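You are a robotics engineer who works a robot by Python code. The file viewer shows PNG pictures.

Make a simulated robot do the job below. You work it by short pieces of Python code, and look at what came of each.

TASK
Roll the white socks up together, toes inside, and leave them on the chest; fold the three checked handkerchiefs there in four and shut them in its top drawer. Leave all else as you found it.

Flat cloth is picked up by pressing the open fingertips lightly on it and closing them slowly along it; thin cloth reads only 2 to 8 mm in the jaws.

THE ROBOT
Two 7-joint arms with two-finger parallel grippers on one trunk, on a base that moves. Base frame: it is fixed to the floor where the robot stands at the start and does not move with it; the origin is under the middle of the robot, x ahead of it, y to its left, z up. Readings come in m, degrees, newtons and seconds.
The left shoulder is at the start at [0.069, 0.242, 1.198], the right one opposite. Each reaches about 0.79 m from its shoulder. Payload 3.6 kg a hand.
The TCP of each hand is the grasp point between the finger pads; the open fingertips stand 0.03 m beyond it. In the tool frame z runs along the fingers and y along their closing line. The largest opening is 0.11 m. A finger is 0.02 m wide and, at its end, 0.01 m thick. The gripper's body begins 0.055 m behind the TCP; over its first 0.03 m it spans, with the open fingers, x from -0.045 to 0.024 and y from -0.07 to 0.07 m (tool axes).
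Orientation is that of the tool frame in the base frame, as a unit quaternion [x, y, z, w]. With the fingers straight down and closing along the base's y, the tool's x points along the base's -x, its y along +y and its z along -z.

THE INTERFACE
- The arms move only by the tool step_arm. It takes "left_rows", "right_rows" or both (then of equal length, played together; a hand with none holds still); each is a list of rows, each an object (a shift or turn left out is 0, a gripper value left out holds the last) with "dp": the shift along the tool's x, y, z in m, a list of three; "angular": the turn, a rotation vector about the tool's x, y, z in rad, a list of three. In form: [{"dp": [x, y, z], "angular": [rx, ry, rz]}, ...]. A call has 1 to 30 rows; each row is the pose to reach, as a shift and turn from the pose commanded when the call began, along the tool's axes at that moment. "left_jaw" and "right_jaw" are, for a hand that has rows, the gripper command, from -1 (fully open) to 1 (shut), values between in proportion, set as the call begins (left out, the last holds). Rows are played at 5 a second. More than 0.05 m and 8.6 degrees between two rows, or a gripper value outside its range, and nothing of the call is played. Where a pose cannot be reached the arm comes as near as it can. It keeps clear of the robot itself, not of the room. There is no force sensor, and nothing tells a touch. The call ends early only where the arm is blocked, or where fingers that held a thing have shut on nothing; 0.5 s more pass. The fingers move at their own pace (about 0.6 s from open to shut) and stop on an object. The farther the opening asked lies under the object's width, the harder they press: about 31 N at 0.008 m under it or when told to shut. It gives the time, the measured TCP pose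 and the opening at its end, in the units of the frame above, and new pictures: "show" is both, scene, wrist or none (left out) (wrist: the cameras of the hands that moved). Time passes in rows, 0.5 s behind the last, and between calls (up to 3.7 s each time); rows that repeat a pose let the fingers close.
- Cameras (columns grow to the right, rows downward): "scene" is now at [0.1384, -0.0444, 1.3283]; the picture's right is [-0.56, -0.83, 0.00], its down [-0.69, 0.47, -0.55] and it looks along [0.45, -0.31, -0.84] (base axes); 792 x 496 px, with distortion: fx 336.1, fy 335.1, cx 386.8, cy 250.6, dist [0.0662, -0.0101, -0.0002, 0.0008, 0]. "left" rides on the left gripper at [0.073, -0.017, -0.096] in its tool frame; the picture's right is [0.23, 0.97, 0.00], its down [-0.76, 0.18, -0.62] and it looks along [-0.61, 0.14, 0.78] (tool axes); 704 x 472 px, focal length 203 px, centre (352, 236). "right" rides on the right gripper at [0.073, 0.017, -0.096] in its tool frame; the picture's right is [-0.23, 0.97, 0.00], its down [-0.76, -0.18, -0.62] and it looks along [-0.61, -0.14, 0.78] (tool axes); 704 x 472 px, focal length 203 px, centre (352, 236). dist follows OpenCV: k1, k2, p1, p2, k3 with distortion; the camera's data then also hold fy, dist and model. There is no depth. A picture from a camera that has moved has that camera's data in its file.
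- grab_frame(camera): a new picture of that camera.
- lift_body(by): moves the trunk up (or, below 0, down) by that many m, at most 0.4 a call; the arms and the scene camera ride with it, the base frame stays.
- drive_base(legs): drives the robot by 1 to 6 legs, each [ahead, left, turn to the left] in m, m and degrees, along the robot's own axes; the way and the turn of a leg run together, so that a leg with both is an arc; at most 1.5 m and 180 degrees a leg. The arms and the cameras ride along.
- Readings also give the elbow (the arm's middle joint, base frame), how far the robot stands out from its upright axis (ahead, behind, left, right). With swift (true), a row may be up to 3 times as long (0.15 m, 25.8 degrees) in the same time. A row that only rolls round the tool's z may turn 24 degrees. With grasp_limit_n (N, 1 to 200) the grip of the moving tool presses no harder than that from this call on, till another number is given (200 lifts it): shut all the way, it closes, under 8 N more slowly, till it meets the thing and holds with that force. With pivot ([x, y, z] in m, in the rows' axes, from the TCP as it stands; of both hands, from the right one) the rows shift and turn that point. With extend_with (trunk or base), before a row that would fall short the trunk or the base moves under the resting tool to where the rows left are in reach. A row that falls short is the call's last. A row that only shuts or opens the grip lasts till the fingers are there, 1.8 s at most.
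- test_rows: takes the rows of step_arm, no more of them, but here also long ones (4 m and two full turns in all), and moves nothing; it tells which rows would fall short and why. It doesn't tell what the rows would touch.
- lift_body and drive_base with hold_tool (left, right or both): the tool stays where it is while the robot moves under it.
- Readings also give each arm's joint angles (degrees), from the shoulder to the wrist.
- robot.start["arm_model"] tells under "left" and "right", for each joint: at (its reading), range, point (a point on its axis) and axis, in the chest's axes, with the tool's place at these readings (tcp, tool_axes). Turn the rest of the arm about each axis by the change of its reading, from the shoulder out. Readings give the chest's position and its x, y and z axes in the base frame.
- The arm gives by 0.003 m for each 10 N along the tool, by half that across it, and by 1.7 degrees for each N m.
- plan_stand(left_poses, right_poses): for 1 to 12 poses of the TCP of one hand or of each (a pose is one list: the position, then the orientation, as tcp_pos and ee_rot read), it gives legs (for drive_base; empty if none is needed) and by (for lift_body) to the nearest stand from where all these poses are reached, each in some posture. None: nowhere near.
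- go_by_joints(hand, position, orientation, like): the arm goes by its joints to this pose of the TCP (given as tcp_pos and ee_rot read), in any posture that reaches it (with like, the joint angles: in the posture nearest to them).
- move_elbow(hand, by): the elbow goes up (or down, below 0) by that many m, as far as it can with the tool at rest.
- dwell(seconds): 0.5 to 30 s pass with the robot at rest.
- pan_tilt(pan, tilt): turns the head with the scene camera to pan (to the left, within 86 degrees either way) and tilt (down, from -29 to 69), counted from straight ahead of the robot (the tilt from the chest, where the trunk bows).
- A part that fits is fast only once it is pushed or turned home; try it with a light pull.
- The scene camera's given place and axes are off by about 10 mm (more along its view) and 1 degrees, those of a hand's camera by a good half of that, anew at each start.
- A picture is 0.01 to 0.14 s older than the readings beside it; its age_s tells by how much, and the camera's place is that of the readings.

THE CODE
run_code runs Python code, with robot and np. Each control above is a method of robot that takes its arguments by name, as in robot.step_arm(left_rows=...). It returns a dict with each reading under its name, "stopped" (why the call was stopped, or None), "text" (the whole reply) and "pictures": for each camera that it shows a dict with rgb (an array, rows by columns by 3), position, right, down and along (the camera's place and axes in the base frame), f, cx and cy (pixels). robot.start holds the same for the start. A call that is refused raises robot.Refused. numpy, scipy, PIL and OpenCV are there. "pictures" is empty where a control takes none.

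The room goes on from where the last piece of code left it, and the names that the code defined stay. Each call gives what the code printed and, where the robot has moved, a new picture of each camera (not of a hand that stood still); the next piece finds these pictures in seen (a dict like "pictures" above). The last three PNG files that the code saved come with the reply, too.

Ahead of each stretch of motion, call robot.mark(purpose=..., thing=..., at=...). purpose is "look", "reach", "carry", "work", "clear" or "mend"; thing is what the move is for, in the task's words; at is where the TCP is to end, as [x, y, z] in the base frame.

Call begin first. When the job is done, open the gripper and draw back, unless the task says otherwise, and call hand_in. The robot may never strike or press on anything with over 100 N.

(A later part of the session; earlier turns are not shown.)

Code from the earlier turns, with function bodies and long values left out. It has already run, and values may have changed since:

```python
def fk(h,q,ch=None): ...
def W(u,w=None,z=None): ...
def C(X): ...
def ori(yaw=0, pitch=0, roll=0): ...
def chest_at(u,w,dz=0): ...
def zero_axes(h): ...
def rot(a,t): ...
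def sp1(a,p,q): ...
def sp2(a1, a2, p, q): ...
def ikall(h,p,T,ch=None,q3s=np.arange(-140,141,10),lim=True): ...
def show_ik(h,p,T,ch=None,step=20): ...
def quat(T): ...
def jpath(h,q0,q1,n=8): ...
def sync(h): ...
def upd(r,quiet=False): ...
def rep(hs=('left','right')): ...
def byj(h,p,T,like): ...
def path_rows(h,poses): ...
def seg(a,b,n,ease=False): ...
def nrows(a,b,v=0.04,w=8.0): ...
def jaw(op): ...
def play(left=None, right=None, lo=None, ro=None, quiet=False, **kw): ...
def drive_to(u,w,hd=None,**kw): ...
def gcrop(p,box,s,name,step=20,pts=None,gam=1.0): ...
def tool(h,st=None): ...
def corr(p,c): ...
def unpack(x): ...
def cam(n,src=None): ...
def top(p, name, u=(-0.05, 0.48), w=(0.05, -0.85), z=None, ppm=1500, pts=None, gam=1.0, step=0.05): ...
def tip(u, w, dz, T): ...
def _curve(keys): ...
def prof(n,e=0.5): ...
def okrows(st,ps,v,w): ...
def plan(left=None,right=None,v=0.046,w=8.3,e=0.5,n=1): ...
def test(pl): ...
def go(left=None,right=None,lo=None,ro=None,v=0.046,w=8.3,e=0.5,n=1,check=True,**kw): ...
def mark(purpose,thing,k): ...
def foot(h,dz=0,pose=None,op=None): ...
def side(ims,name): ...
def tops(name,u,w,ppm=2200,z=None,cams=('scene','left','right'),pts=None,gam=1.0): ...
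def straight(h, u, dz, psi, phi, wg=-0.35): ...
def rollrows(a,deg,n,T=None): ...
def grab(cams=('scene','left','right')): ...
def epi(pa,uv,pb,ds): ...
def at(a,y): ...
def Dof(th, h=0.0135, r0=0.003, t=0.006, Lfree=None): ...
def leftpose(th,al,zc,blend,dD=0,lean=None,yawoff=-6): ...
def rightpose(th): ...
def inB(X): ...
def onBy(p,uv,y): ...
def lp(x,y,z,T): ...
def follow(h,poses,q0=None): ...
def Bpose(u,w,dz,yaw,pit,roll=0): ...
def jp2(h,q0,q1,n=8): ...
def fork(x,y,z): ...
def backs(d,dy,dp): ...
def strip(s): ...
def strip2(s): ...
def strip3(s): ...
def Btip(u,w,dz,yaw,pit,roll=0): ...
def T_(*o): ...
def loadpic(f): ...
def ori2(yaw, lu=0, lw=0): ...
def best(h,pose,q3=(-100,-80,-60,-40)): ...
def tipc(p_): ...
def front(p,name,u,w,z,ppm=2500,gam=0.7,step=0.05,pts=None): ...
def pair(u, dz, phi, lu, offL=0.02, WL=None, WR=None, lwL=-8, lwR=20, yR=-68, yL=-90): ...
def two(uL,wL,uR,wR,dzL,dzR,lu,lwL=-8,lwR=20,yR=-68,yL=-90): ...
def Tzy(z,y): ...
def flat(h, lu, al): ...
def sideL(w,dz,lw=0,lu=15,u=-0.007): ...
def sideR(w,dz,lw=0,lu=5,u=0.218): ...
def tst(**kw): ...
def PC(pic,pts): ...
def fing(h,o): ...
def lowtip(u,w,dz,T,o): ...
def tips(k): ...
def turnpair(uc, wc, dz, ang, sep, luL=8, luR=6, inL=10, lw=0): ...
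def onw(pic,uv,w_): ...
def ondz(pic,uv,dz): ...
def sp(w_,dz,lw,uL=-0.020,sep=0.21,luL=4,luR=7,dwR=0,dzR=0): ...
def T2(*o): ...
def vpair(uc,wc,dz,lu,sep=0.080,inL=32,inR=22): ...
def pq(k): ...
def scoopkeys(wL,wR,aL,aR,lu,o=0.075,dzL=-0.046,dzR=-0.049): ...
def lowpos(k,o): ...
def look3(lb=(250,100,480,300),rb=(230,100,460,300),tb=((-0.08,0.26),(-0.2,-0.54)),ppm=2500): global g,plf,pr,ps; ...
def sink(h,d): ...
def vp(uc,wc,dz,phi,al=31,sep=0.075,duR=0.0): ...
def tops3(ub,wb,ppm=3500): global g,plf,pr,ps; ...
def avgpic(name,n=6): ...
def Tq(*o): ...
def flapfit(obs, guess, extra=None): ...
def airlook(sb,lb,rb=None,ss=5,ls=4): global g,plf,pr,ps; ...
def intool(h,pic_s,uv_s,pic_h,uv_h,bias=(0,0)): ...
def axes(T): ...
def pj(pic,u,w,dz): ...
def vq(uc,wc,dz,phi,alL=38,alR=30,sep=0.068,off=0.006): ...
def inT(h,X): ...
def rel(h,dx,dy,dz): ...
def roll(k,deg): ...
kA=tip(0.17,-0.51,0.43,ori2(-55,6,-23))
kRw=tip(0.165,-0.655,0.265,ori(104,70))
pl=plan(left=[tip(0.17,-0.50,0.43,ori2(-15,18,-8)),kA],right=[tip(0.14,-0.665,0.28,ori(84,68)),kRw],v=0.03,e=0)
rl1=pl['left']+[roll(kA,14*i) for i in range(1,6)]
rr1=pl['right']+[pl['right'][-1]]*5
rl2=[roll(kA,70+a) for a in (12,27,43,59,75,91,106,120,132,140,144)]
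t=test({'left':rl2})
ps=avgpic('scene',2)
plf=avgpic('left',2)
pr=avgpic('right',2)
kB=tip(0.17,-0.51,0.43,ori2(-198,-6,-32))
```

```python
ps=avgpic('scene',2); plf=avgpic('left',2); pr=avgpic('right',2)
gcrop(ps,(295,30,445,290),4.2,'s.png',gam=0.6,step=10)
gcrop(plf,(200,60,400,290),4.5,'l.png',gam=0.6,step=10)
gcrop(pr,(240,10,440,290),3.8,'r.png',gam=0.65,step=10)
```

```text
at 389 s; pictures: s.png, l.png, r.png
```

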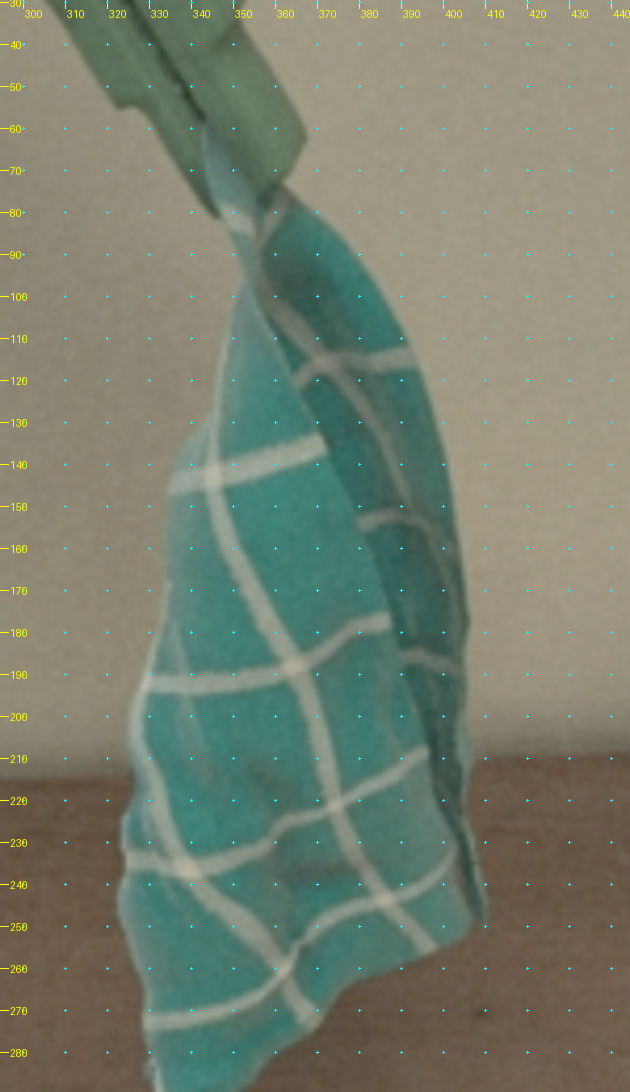

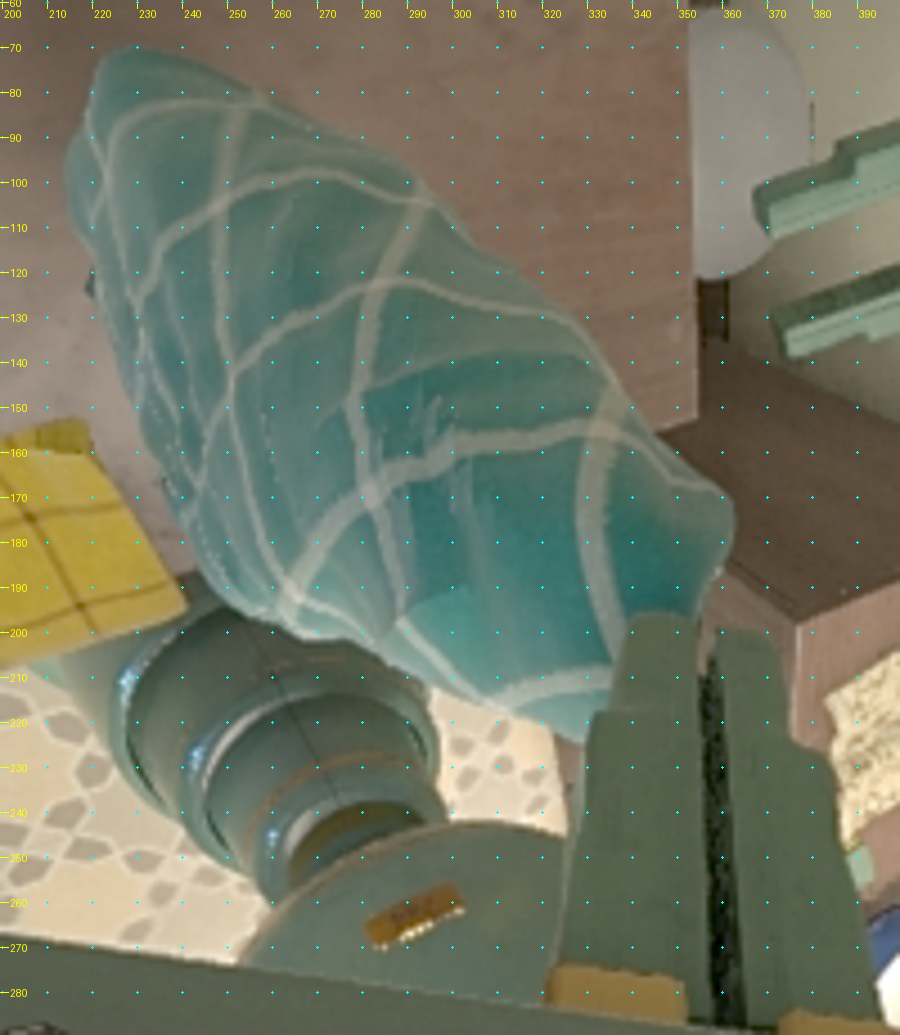

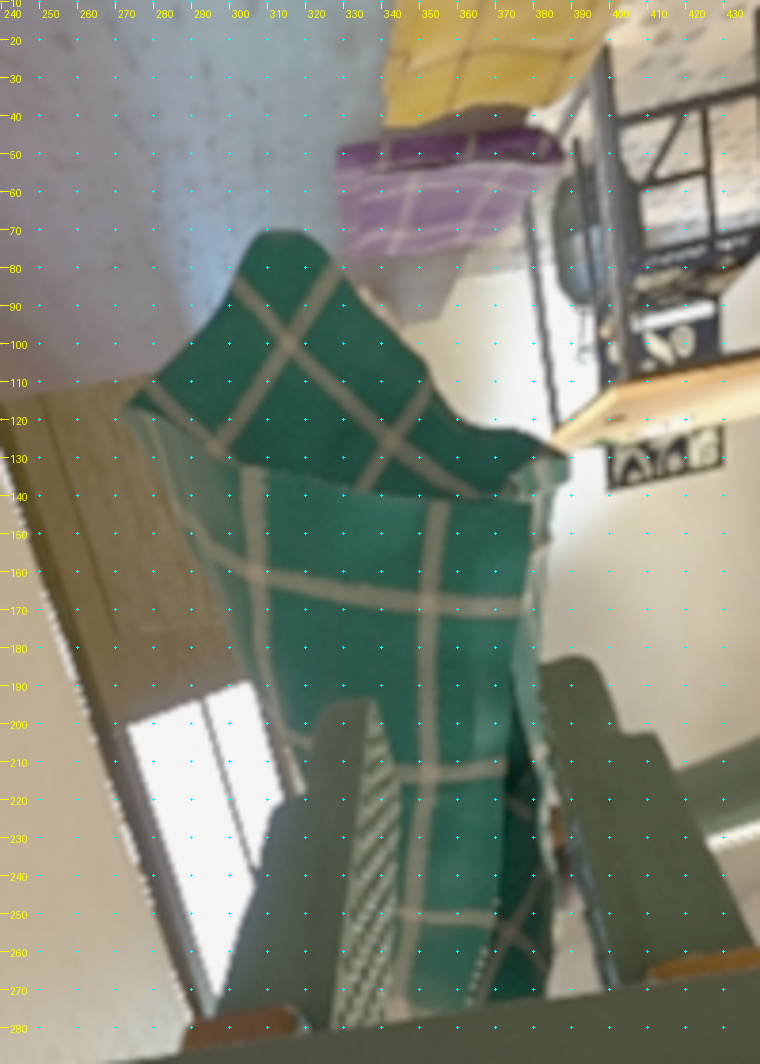

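```python
ps=avgpic('scene',3); pr=avgpic('right',3)
gcrop(ps,(360,200,430,280),12,'s.png',gam=0.6,step=10)
gcrop(pr,(340,110,410,220),9,'r.png',gam=0.6,step=10)
```

```text
at 389 s; pictures: s.png, r.png
```

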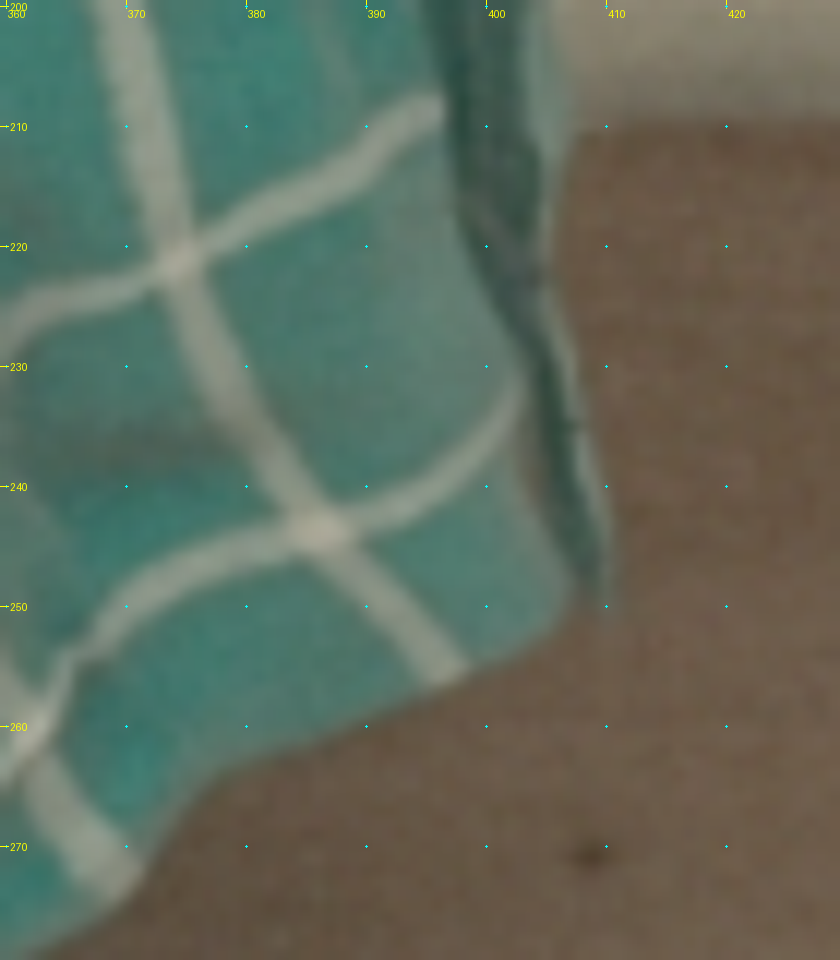

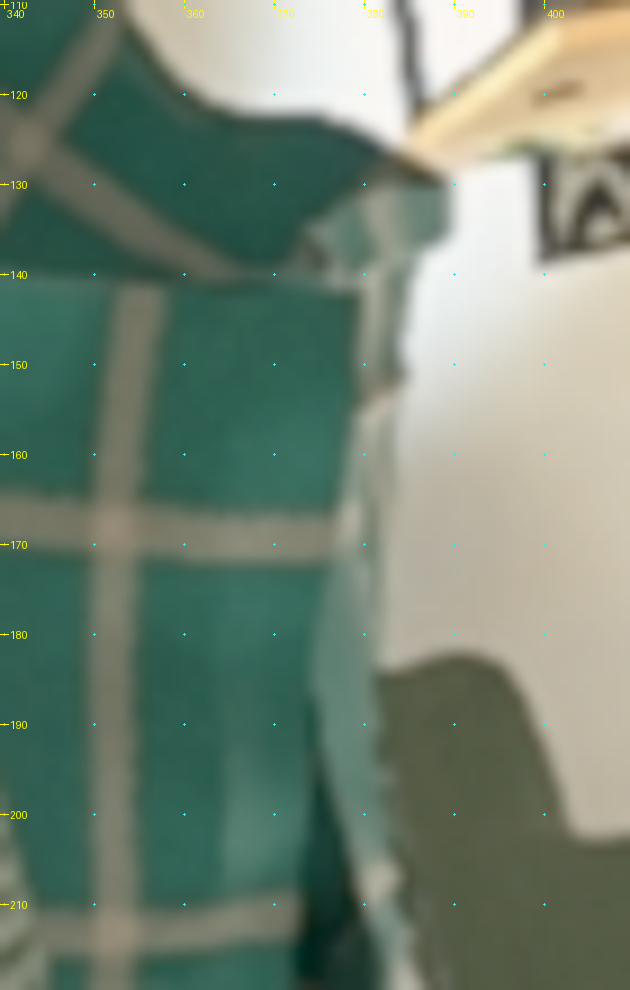

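```python
kC=tip(0.17,-0.51,0.43,ori2(-203,-18,-40))
print(axes(kC[1]))
print(tst(left=[kC],w=4))
go(left=[kC],w=4)
```

```text
('x', array([ 0.95, -0.3 , -0.05]), 'y', array([-0.19, -0.71,  0.68]), 'z', array([-0.24, -0.64, -0.73]))
every row is in reach
left err [ 0.0002 -0.0013 -0.0003] deg 0.3
left C [ 0.1773 -0.492   1.2876] z [-0.23 -0.64 -0.73] y [-0.19 -0.71  0.68] open 0.0018 q [  95   12  -52   64  151 -122  -94]
t 390.2 chest [0.1004, -0.4494, 1.2598]
at 390 s; pictures: scene, left
```

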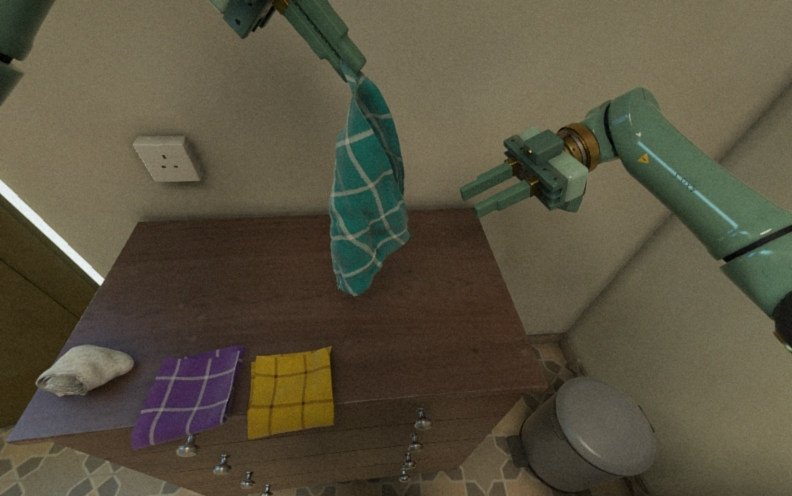

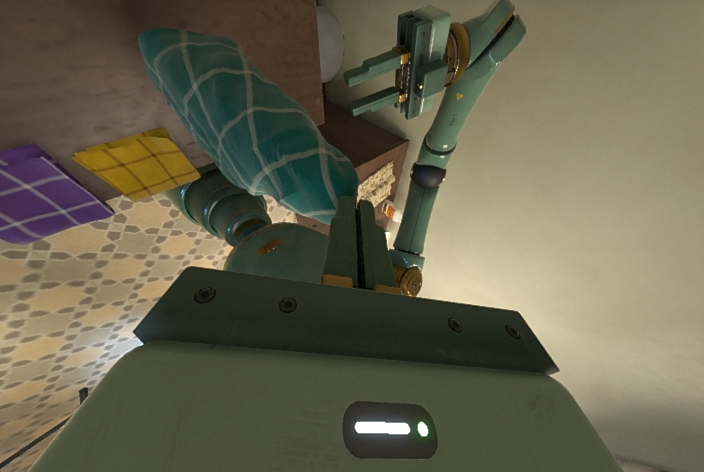

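```python
ps=avgpic('scene',2); plf=avgpic('left',2); pr=avgpic('right',2)
gcrop(ps,(295,30,455,310),3.8,'s.png',gam=0.6,step=10)
gcrop(pr,(240,30,440,290),4,'r.png',gam=0.65,step=10)
```

```text
at 392 s; pictures: s.png, r.png
```

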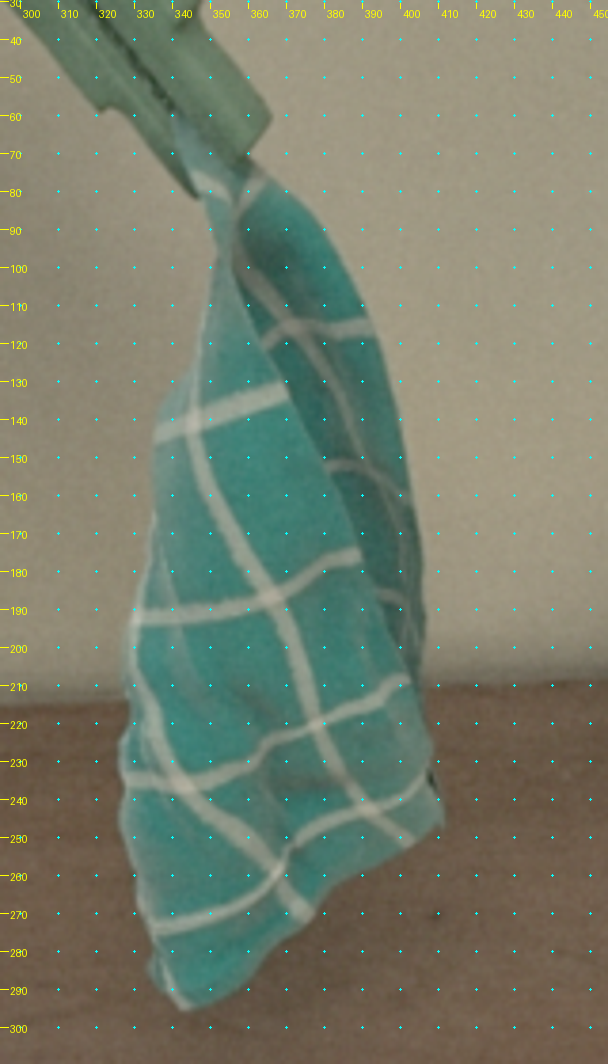

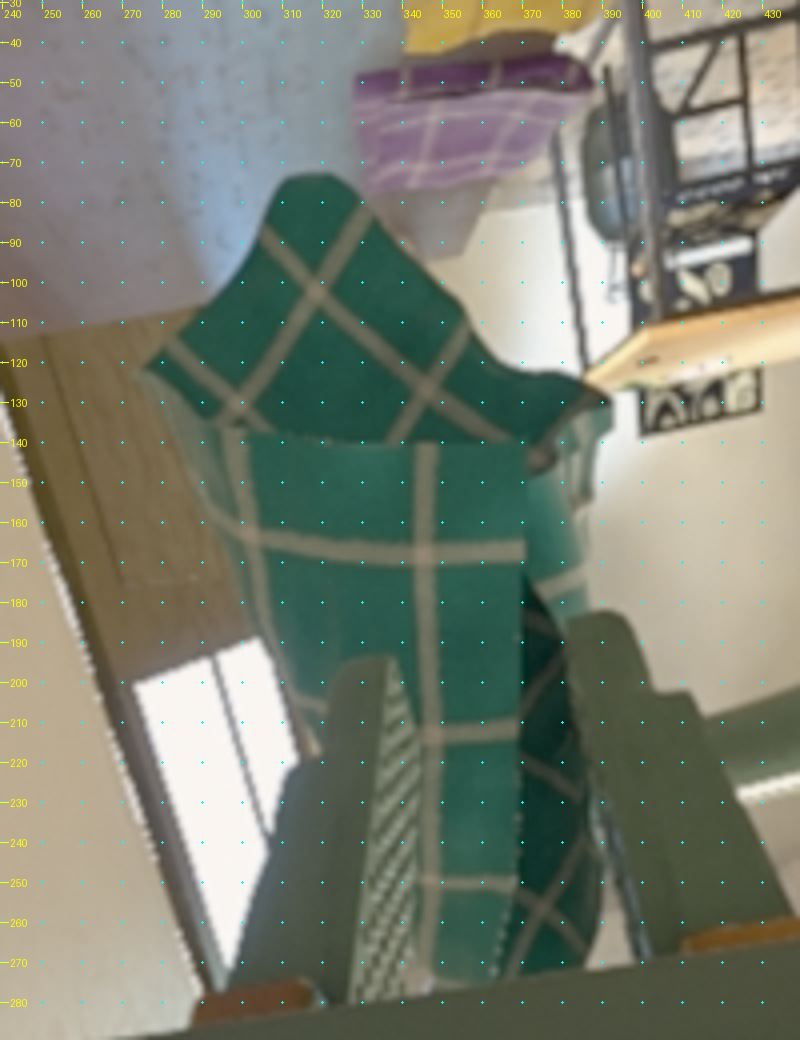

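```python
ps=avgpic('scene',3); pr=avgpic('right',3)
gcrop(ps,(360,190,430,280),11,'s.png',gam=0.6,step=10)
gcrop(pr,(335,110,410,220),9,'r.png',gam=0.6,step=10)
```

```text
at 392 s; pictures: s.png, r.png
```

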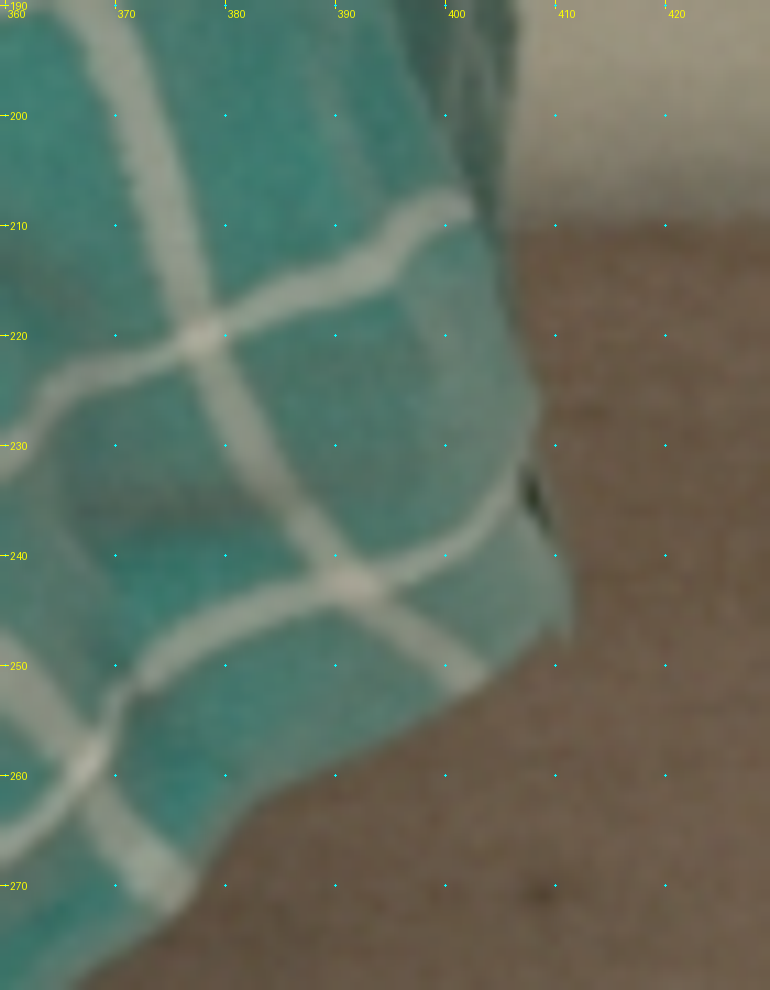

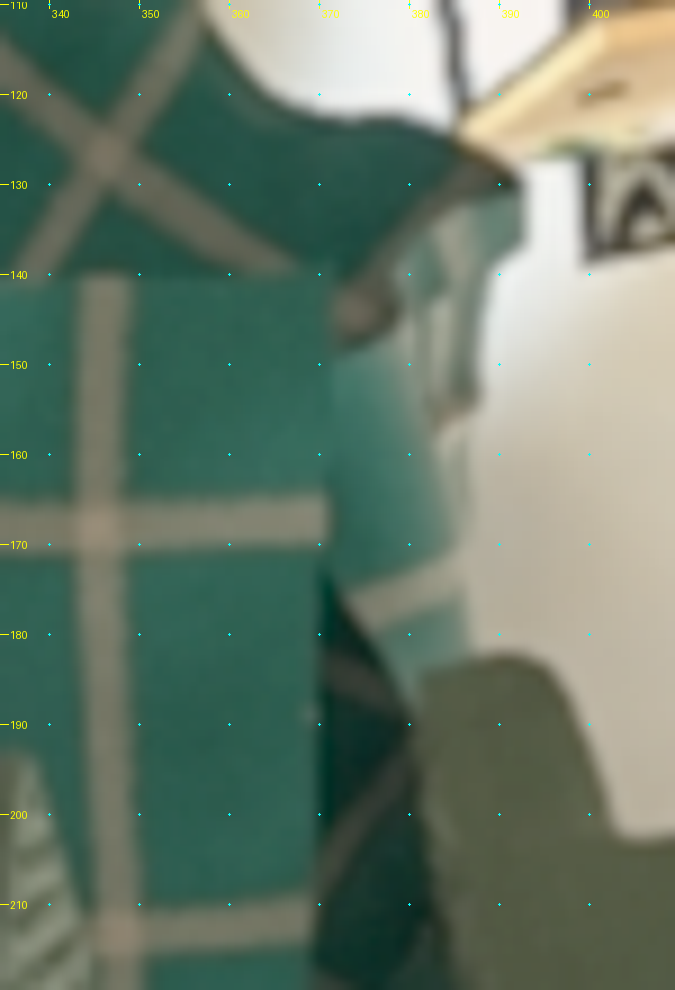

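```python
for yw,lu,lw in [(-203,-36,-34),(-198,-32,-36),(-192,-28,-38)]:
    kD=tip(0.165,-0.508,0.43,ori2(yw,lu,lw))
    print(yw,lu,lw,axes(kD[1]),tst(left=[kD],w=4)[:120])
```

```text
-203 -36 -34 ('x', array([ 0.87, -0.32, -0.36]), 'y', array([-0.01, -0.76,  0.65]), 'z', array([-0.49, -0.56, -0.67])) left hand would fall short: row 5, 6 (row 5: joint 5 at its end (1 is at the shoulder); short by 0.002 m and 4.0 degrees
-198 -32 -36 ('x', array([ 0.9 , -0.25, -0.35]), 'y', array([ 0.03, -0.77,  0.64]), 'z', array([-0.43, -0.59, -0.69])) every row is in reach
-192 -28 -38 ('x', array([ 0.92, -0.16, -0.35]), 'y', array([ 0.1 , -0.77,  0.63]), 'z', array([-0.37, -0.62, -0.7 ])) every row is in reach
at 392 s; pictures: scene
```

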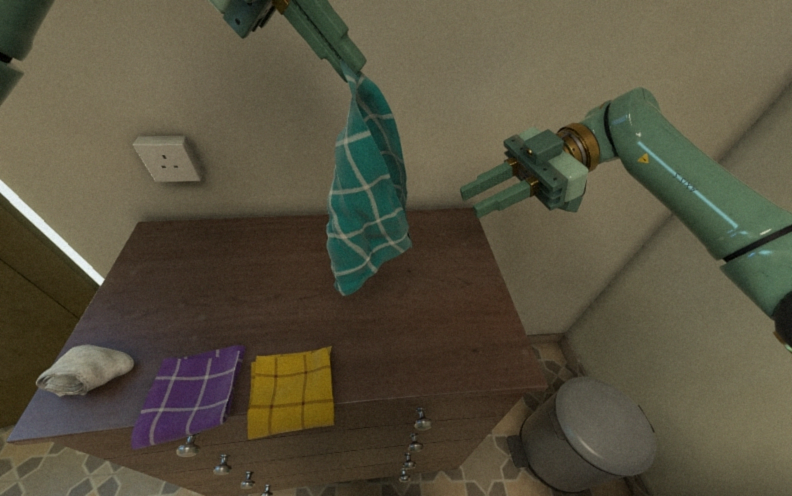

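```python
kD=tip(0.165,-0.508,0.43,ori2(-197,-31,-37))
go(left=[kD],w=5)
```

```text
left err [ 0.001  -0.0011 -0.0006] deg 0.2
left C [ 0.1784 -0.491   1.2859] z [-0.41 -0.6  -0.69] y [ 0.05 -0.77  0.64] open 0.0018 q [  94    3  -44   49  164 -145  -69]
t 393.7 chest [0.1003, -0.4494, 1.2603]
at 394 s; pictures: scene, left
```

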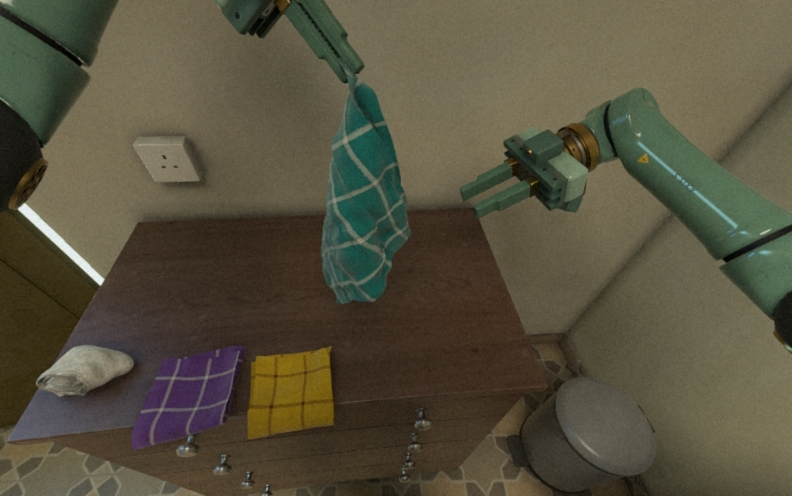

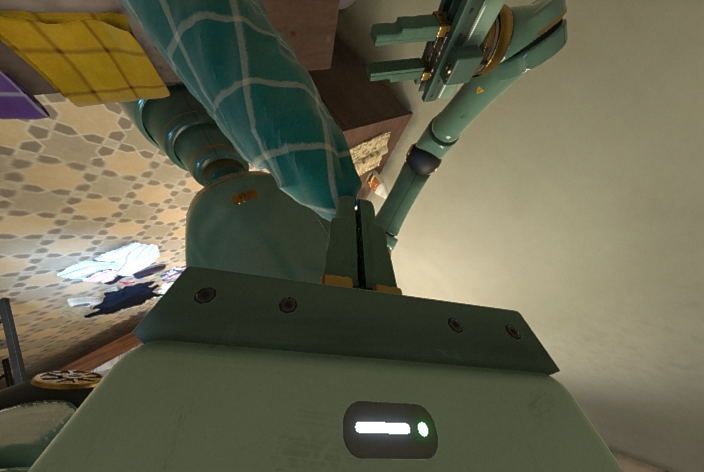

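```python
ps=avgpic('scene',2); plf=avgpic('left',2); pr=avgpic('right',2)
gcrop(ps,(295,30,455,310),3.8,'s.png',gam=0.6,step=10)
gcrop(pr,(240,30,440,290),4,'r.png',gam=0.65,step=10)
```

```text
at 395 s; pictures: s.png, r.png
```

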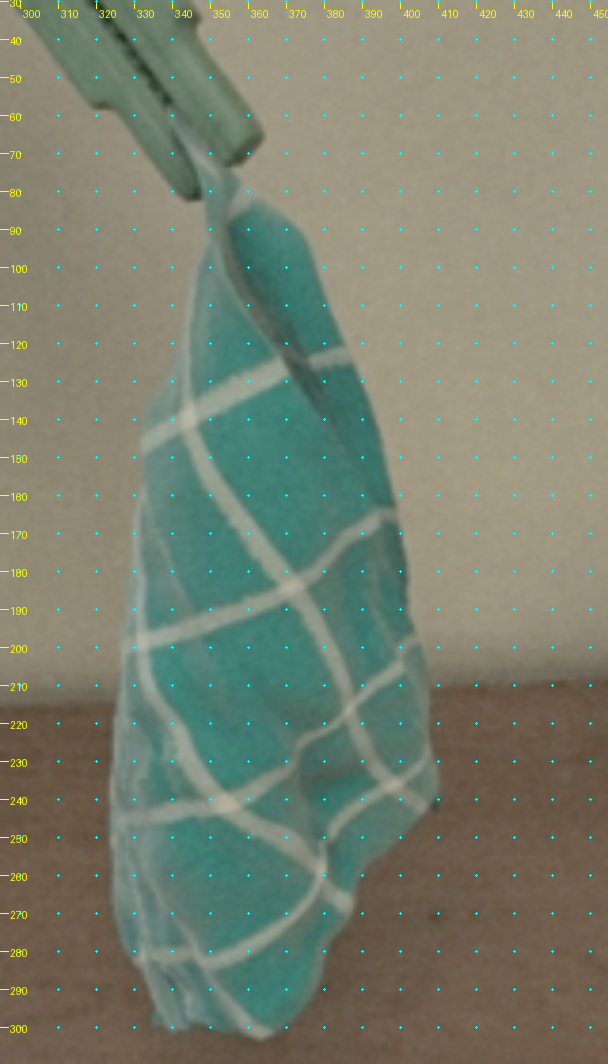

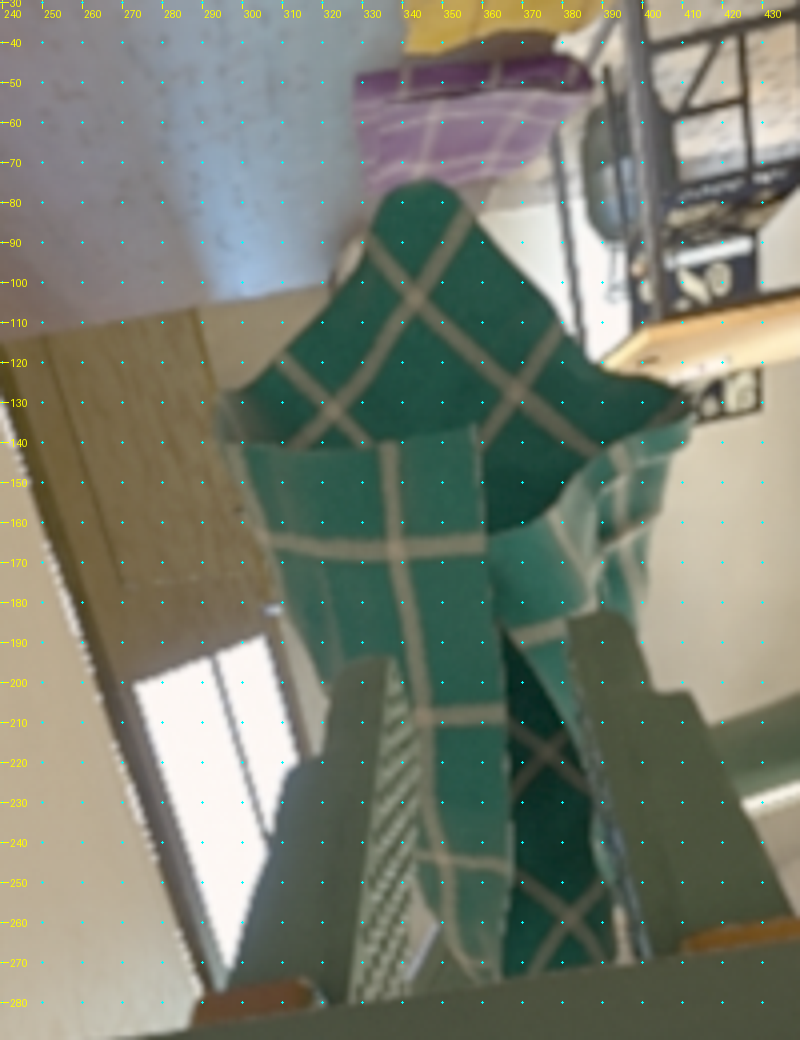

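```python
kE=roll(kD,-26)
print(axes(kE[1]))
rl=[roll(kD,-a) for a in (7,16,23,26)]
t=test({'left':rl}); print(t)
if t.startswith('every'): play(rl,None)
```

```text
('x', array([ 0.8 ,  0.12, -0.59]), 'y', array([ 0.44, -0.79,  0.43]), 'z', array([-0.41, -0.6 , -0.68]))
every row is in reach
left err [ 0.0001 -0.0012 -0.0001] deg 0.3
left C [ 0.1775 -0.4912  1.2864] z [-0.41 -0.6  -0.69] y [ 0.44 -0.79  0.43] open 0.0018 q [  94    3  -41   49  164 -148  -40]
t 395.7 chest [0.1005, -0.4495, 1.2601]
at 396 s; pictures: scene, left
```

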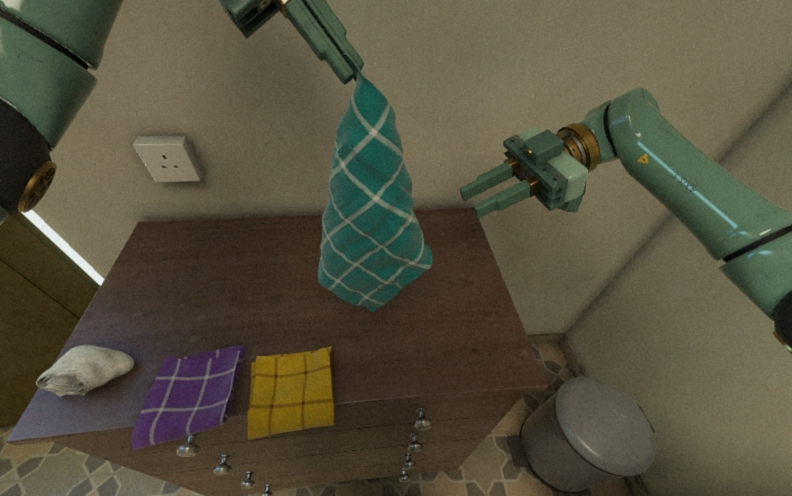

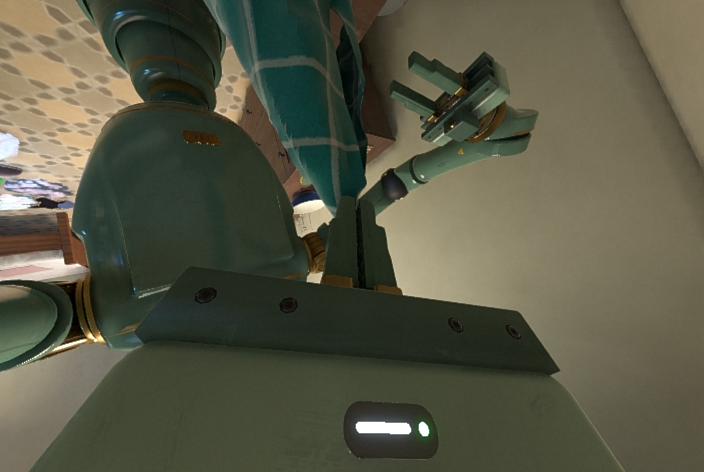

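```python
ps=avgpic('scene',2); plf=avgpic('left',2); pr=avgpic('right',2)
gcrop(ps,(295,30,455,320),3.6,'s.png',gam=0.6,step=10)
gcrop(pr,(240,30,440,290),4,'r.png',gam=0.65,step=10)
```

```text
at 398 s; pictures: s.png, r.png
```

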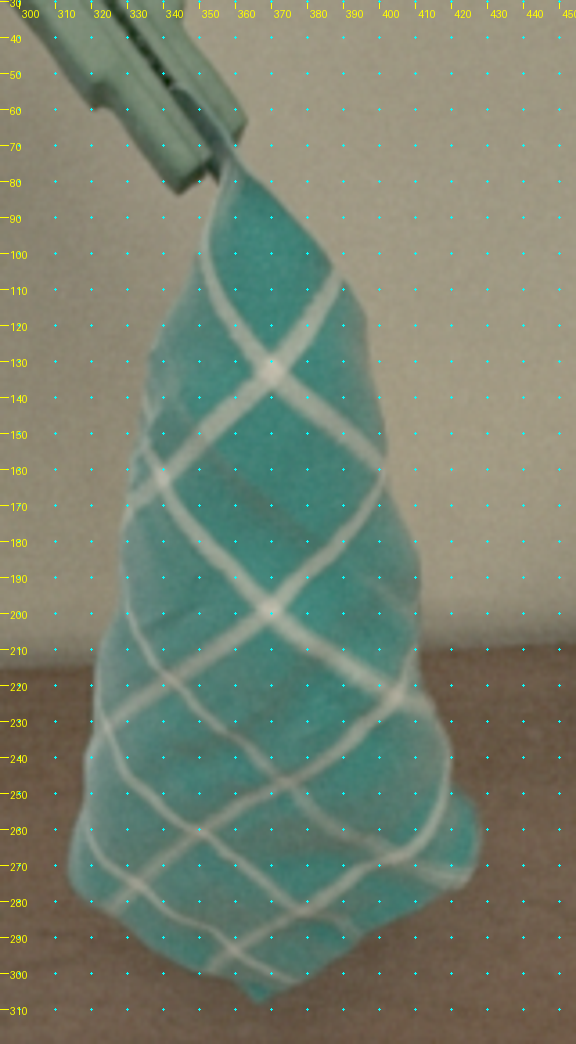

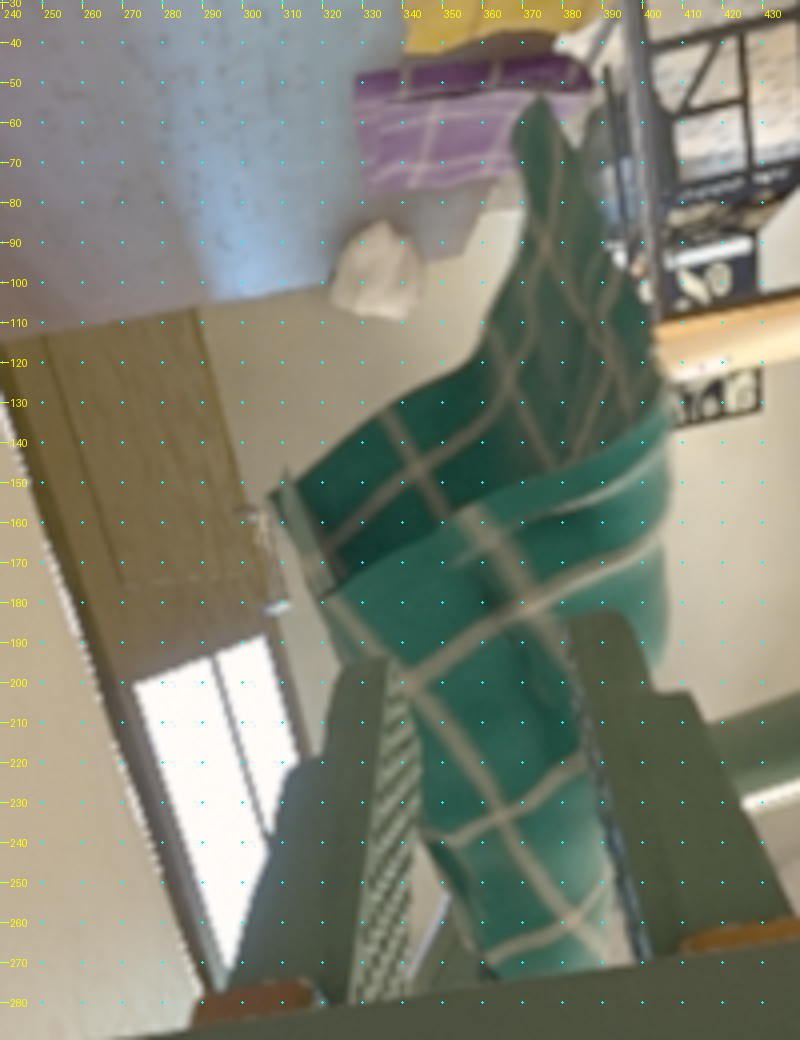

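```python
pr=avgpic('right',4); plf=avgpic('left',3)
gcrop(pr,(285,130,375,250),8.5,'r.png',gam=0.6,step=10)
gcrop(plf,(290,0,400,220),4.6,'l.png',gam=0.55,step=10)
```

```text
at 399 s; pictures: r.png, l.png
```

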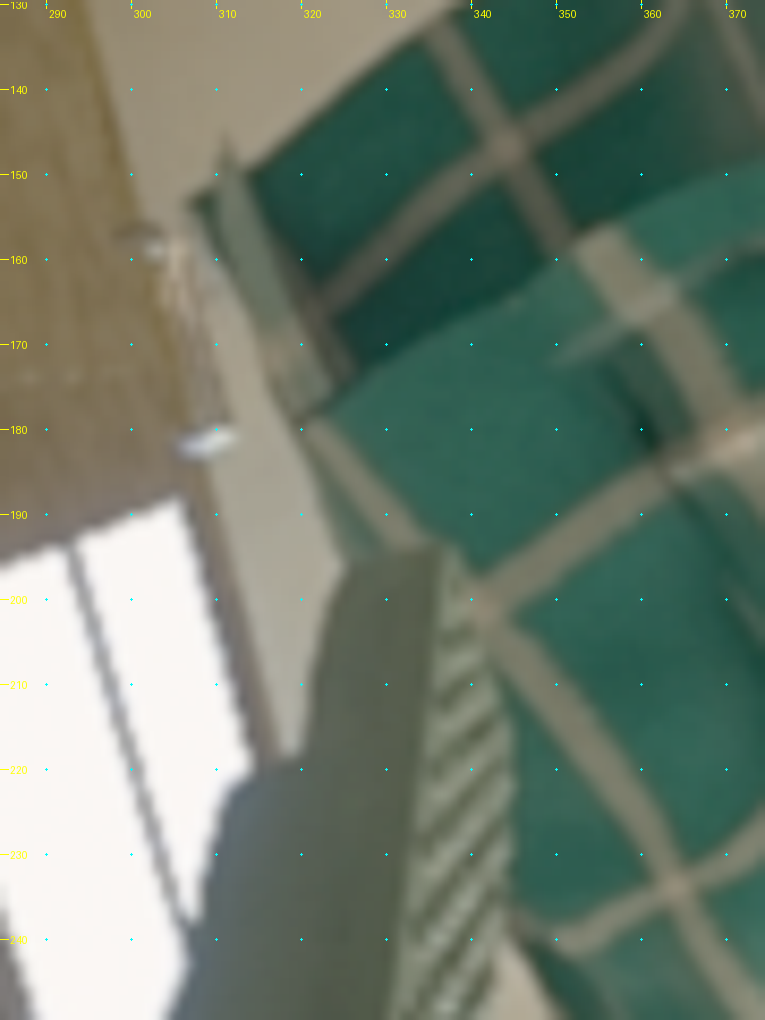

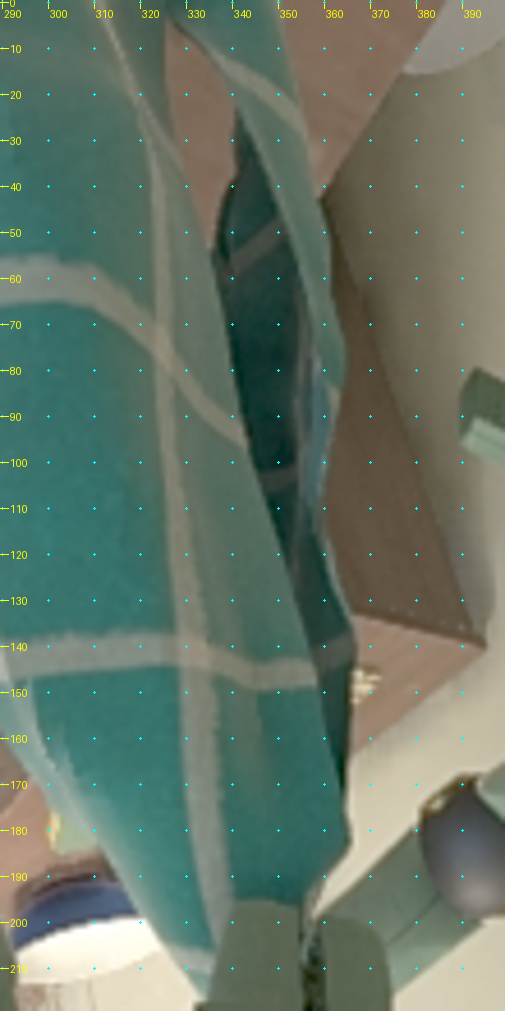

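```python
kC2=tip(0.17,-0.51,0.43,ori2(-205,-20,-41))
print(axes(kC2[1]), tst(left=[kC2],w=6))
mark('mend','teal handkerchief: free the tucked corner',kC2)
go(left=[kC2],w=6)
```

```text
('x', array([ 0.95, -0.32, -0.05]), 'y', array([-0.19, -0.68,  0.7 ]), 'z', array([-0.26, -0.66, -0.71])) every row is in reach
left err [-0.0003 -0.0008 -0.0002] deg 0.3
left C [ 0.1774 -0.4911  1.2871] z [-0.25 -0.66 -0.71] y [-0.2  -0.69  0.7 ] open 0.0018 q [  87    4  -32   63  148 -142  -79]
t 401.7 chest [0.1002, -0.4491, 1.2609]
at 402 s; pictures: scene, left
```

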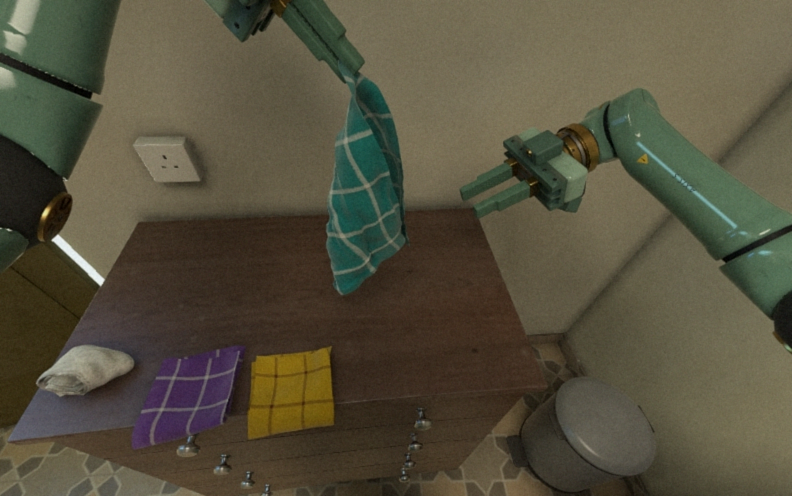

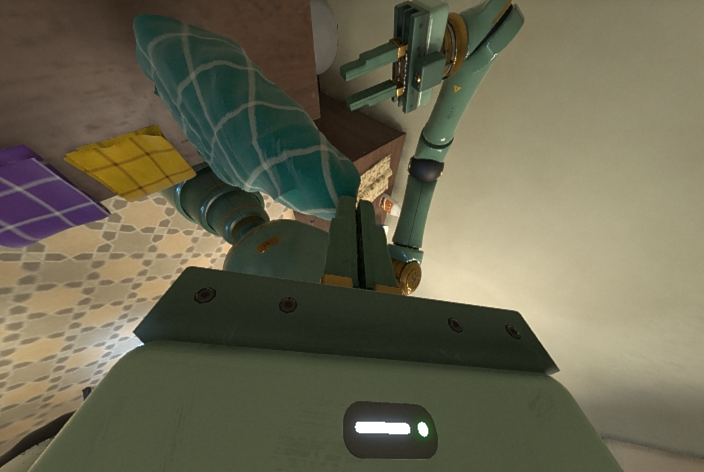

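```python
ps=avgpic('scene',2); plf=avgpic('left',2); pr=avgpic('right',2)
gcrop(ps,(320,110,440,300),5.5,'s.png',gam=0.6,step=10)
gcrop(pr,(290,100,430,290),5.5,'r.png',gam=0.6,step=10)
```

```text
at 403 s; pictures: s.png, r.png
```

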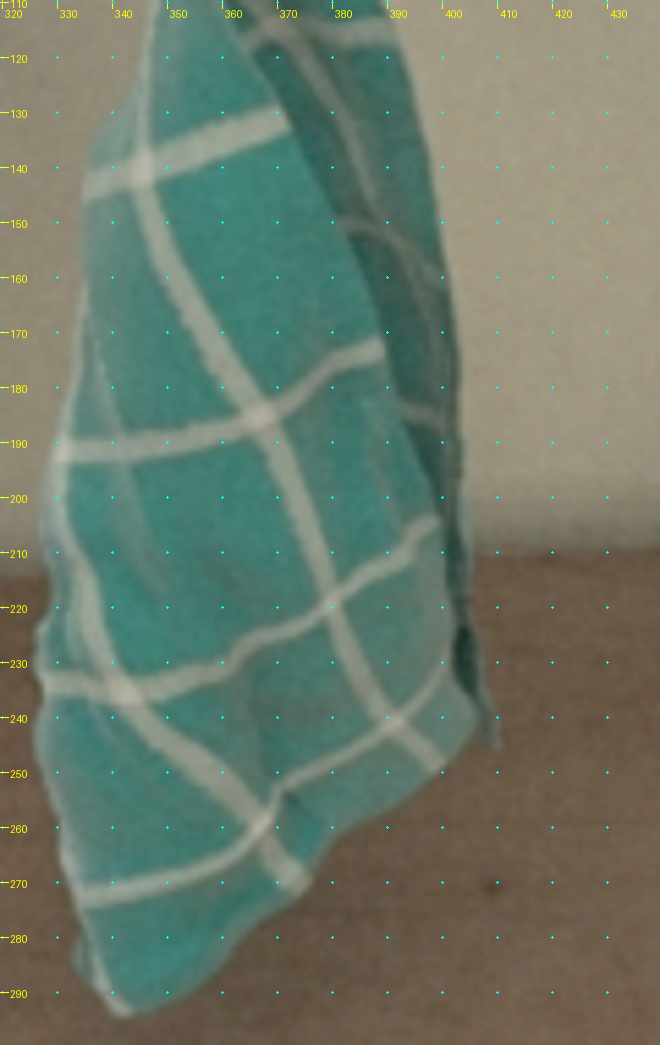

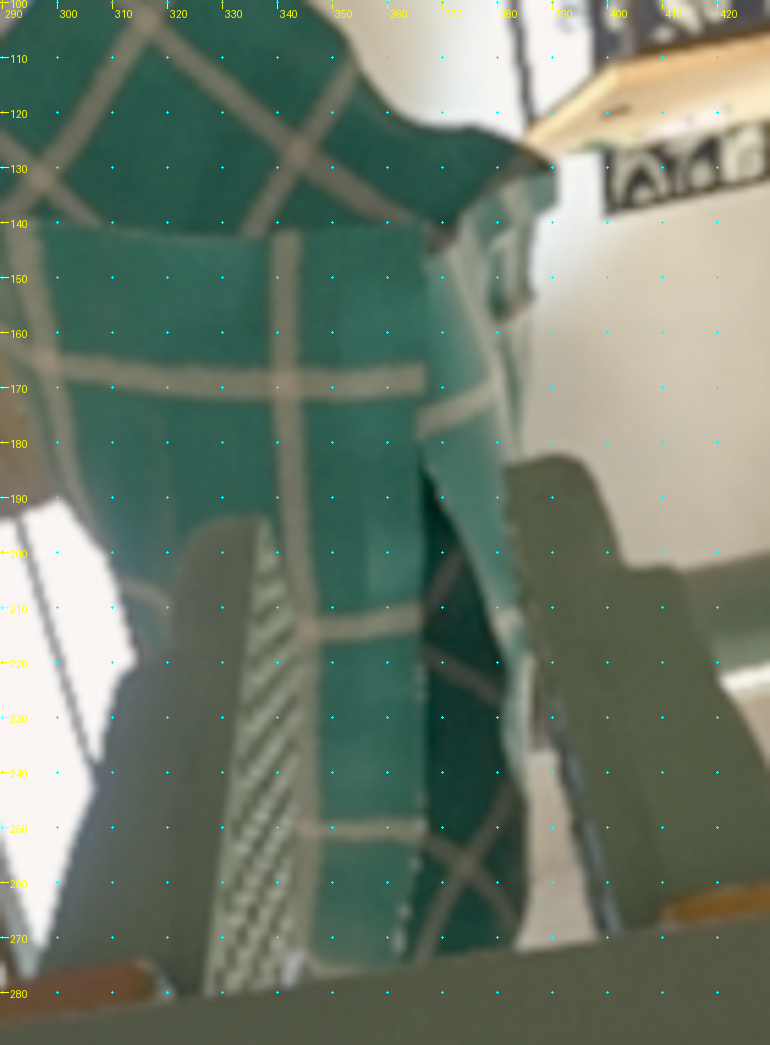

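```python
ps=avgpic('scene',3); pr=avgpic('right',3)
gcrop(ps,(360,140,430,280),7.5,'s.png',gam=0.6,step=10)
gcrop(pr,(335,120,410,285),6.5,'r.png',gam=0.6,step=10)
for n,o in {'C4':[(ps,(410,245)),(pr,(366.5,141))],'C4 h1':[(ps,(406,228)),(pr,(366.5,168))],'C2 x11':[(ps,(390,241)),(pr,(379,171))],'C2 bot1':[(ps,(399,249.5)),(pr,(372,141))],
 'C2 h2':[(ps,(399,204)),(pr,(381,212))],'C2 h3':[(ps,(389,173)),(pr,(385,248))],'C4 h3':[(ps,(401,161)),(pr,(366,250))],'C4 h2':[(ps,(404,197)),(pr,(366,211))]}.items():
    X,e=Tq(*o); print(n,X,e,inT('right',X))
```

```text
C4 [ 0.132 -0.573  0.218] [1.4 2.1] [0.0142 0.0122 0.0983]
C4 h1 [ 0.137 -0.567  0.245] [0.1 0.2] [-0.0127  0.0059  0.0934]
C2 x11 [ 0.114 -0.542  0.25 ] [2.5 2.8] [-0.0276  0.0221  0.1198]
C2 bot1 [ 0.123 -0.557  0.219] [0.5 0.6] [0.0072 0.017  0.1146]
C2 h2 [ 0.125 -0.554  0.299] [0.7 0.6] [-0.0688  0.0144  0.0896]
C2 h3 [ 0.123 -0.541  0.349] [3.9 3. ] [-0.1202  0.0132  0.0848]
C4 h3 [ 0.154 -0.558  0.34 ] [1.2 1. ] [-0.1036 -0.0128  0.0653]
C4 h2 [ 0.146 -0.563  0.292] [0.1 0.1] [-0.0575 -0.0038  0.079 ]
at 403 s; pictures: s.png, r.png
```

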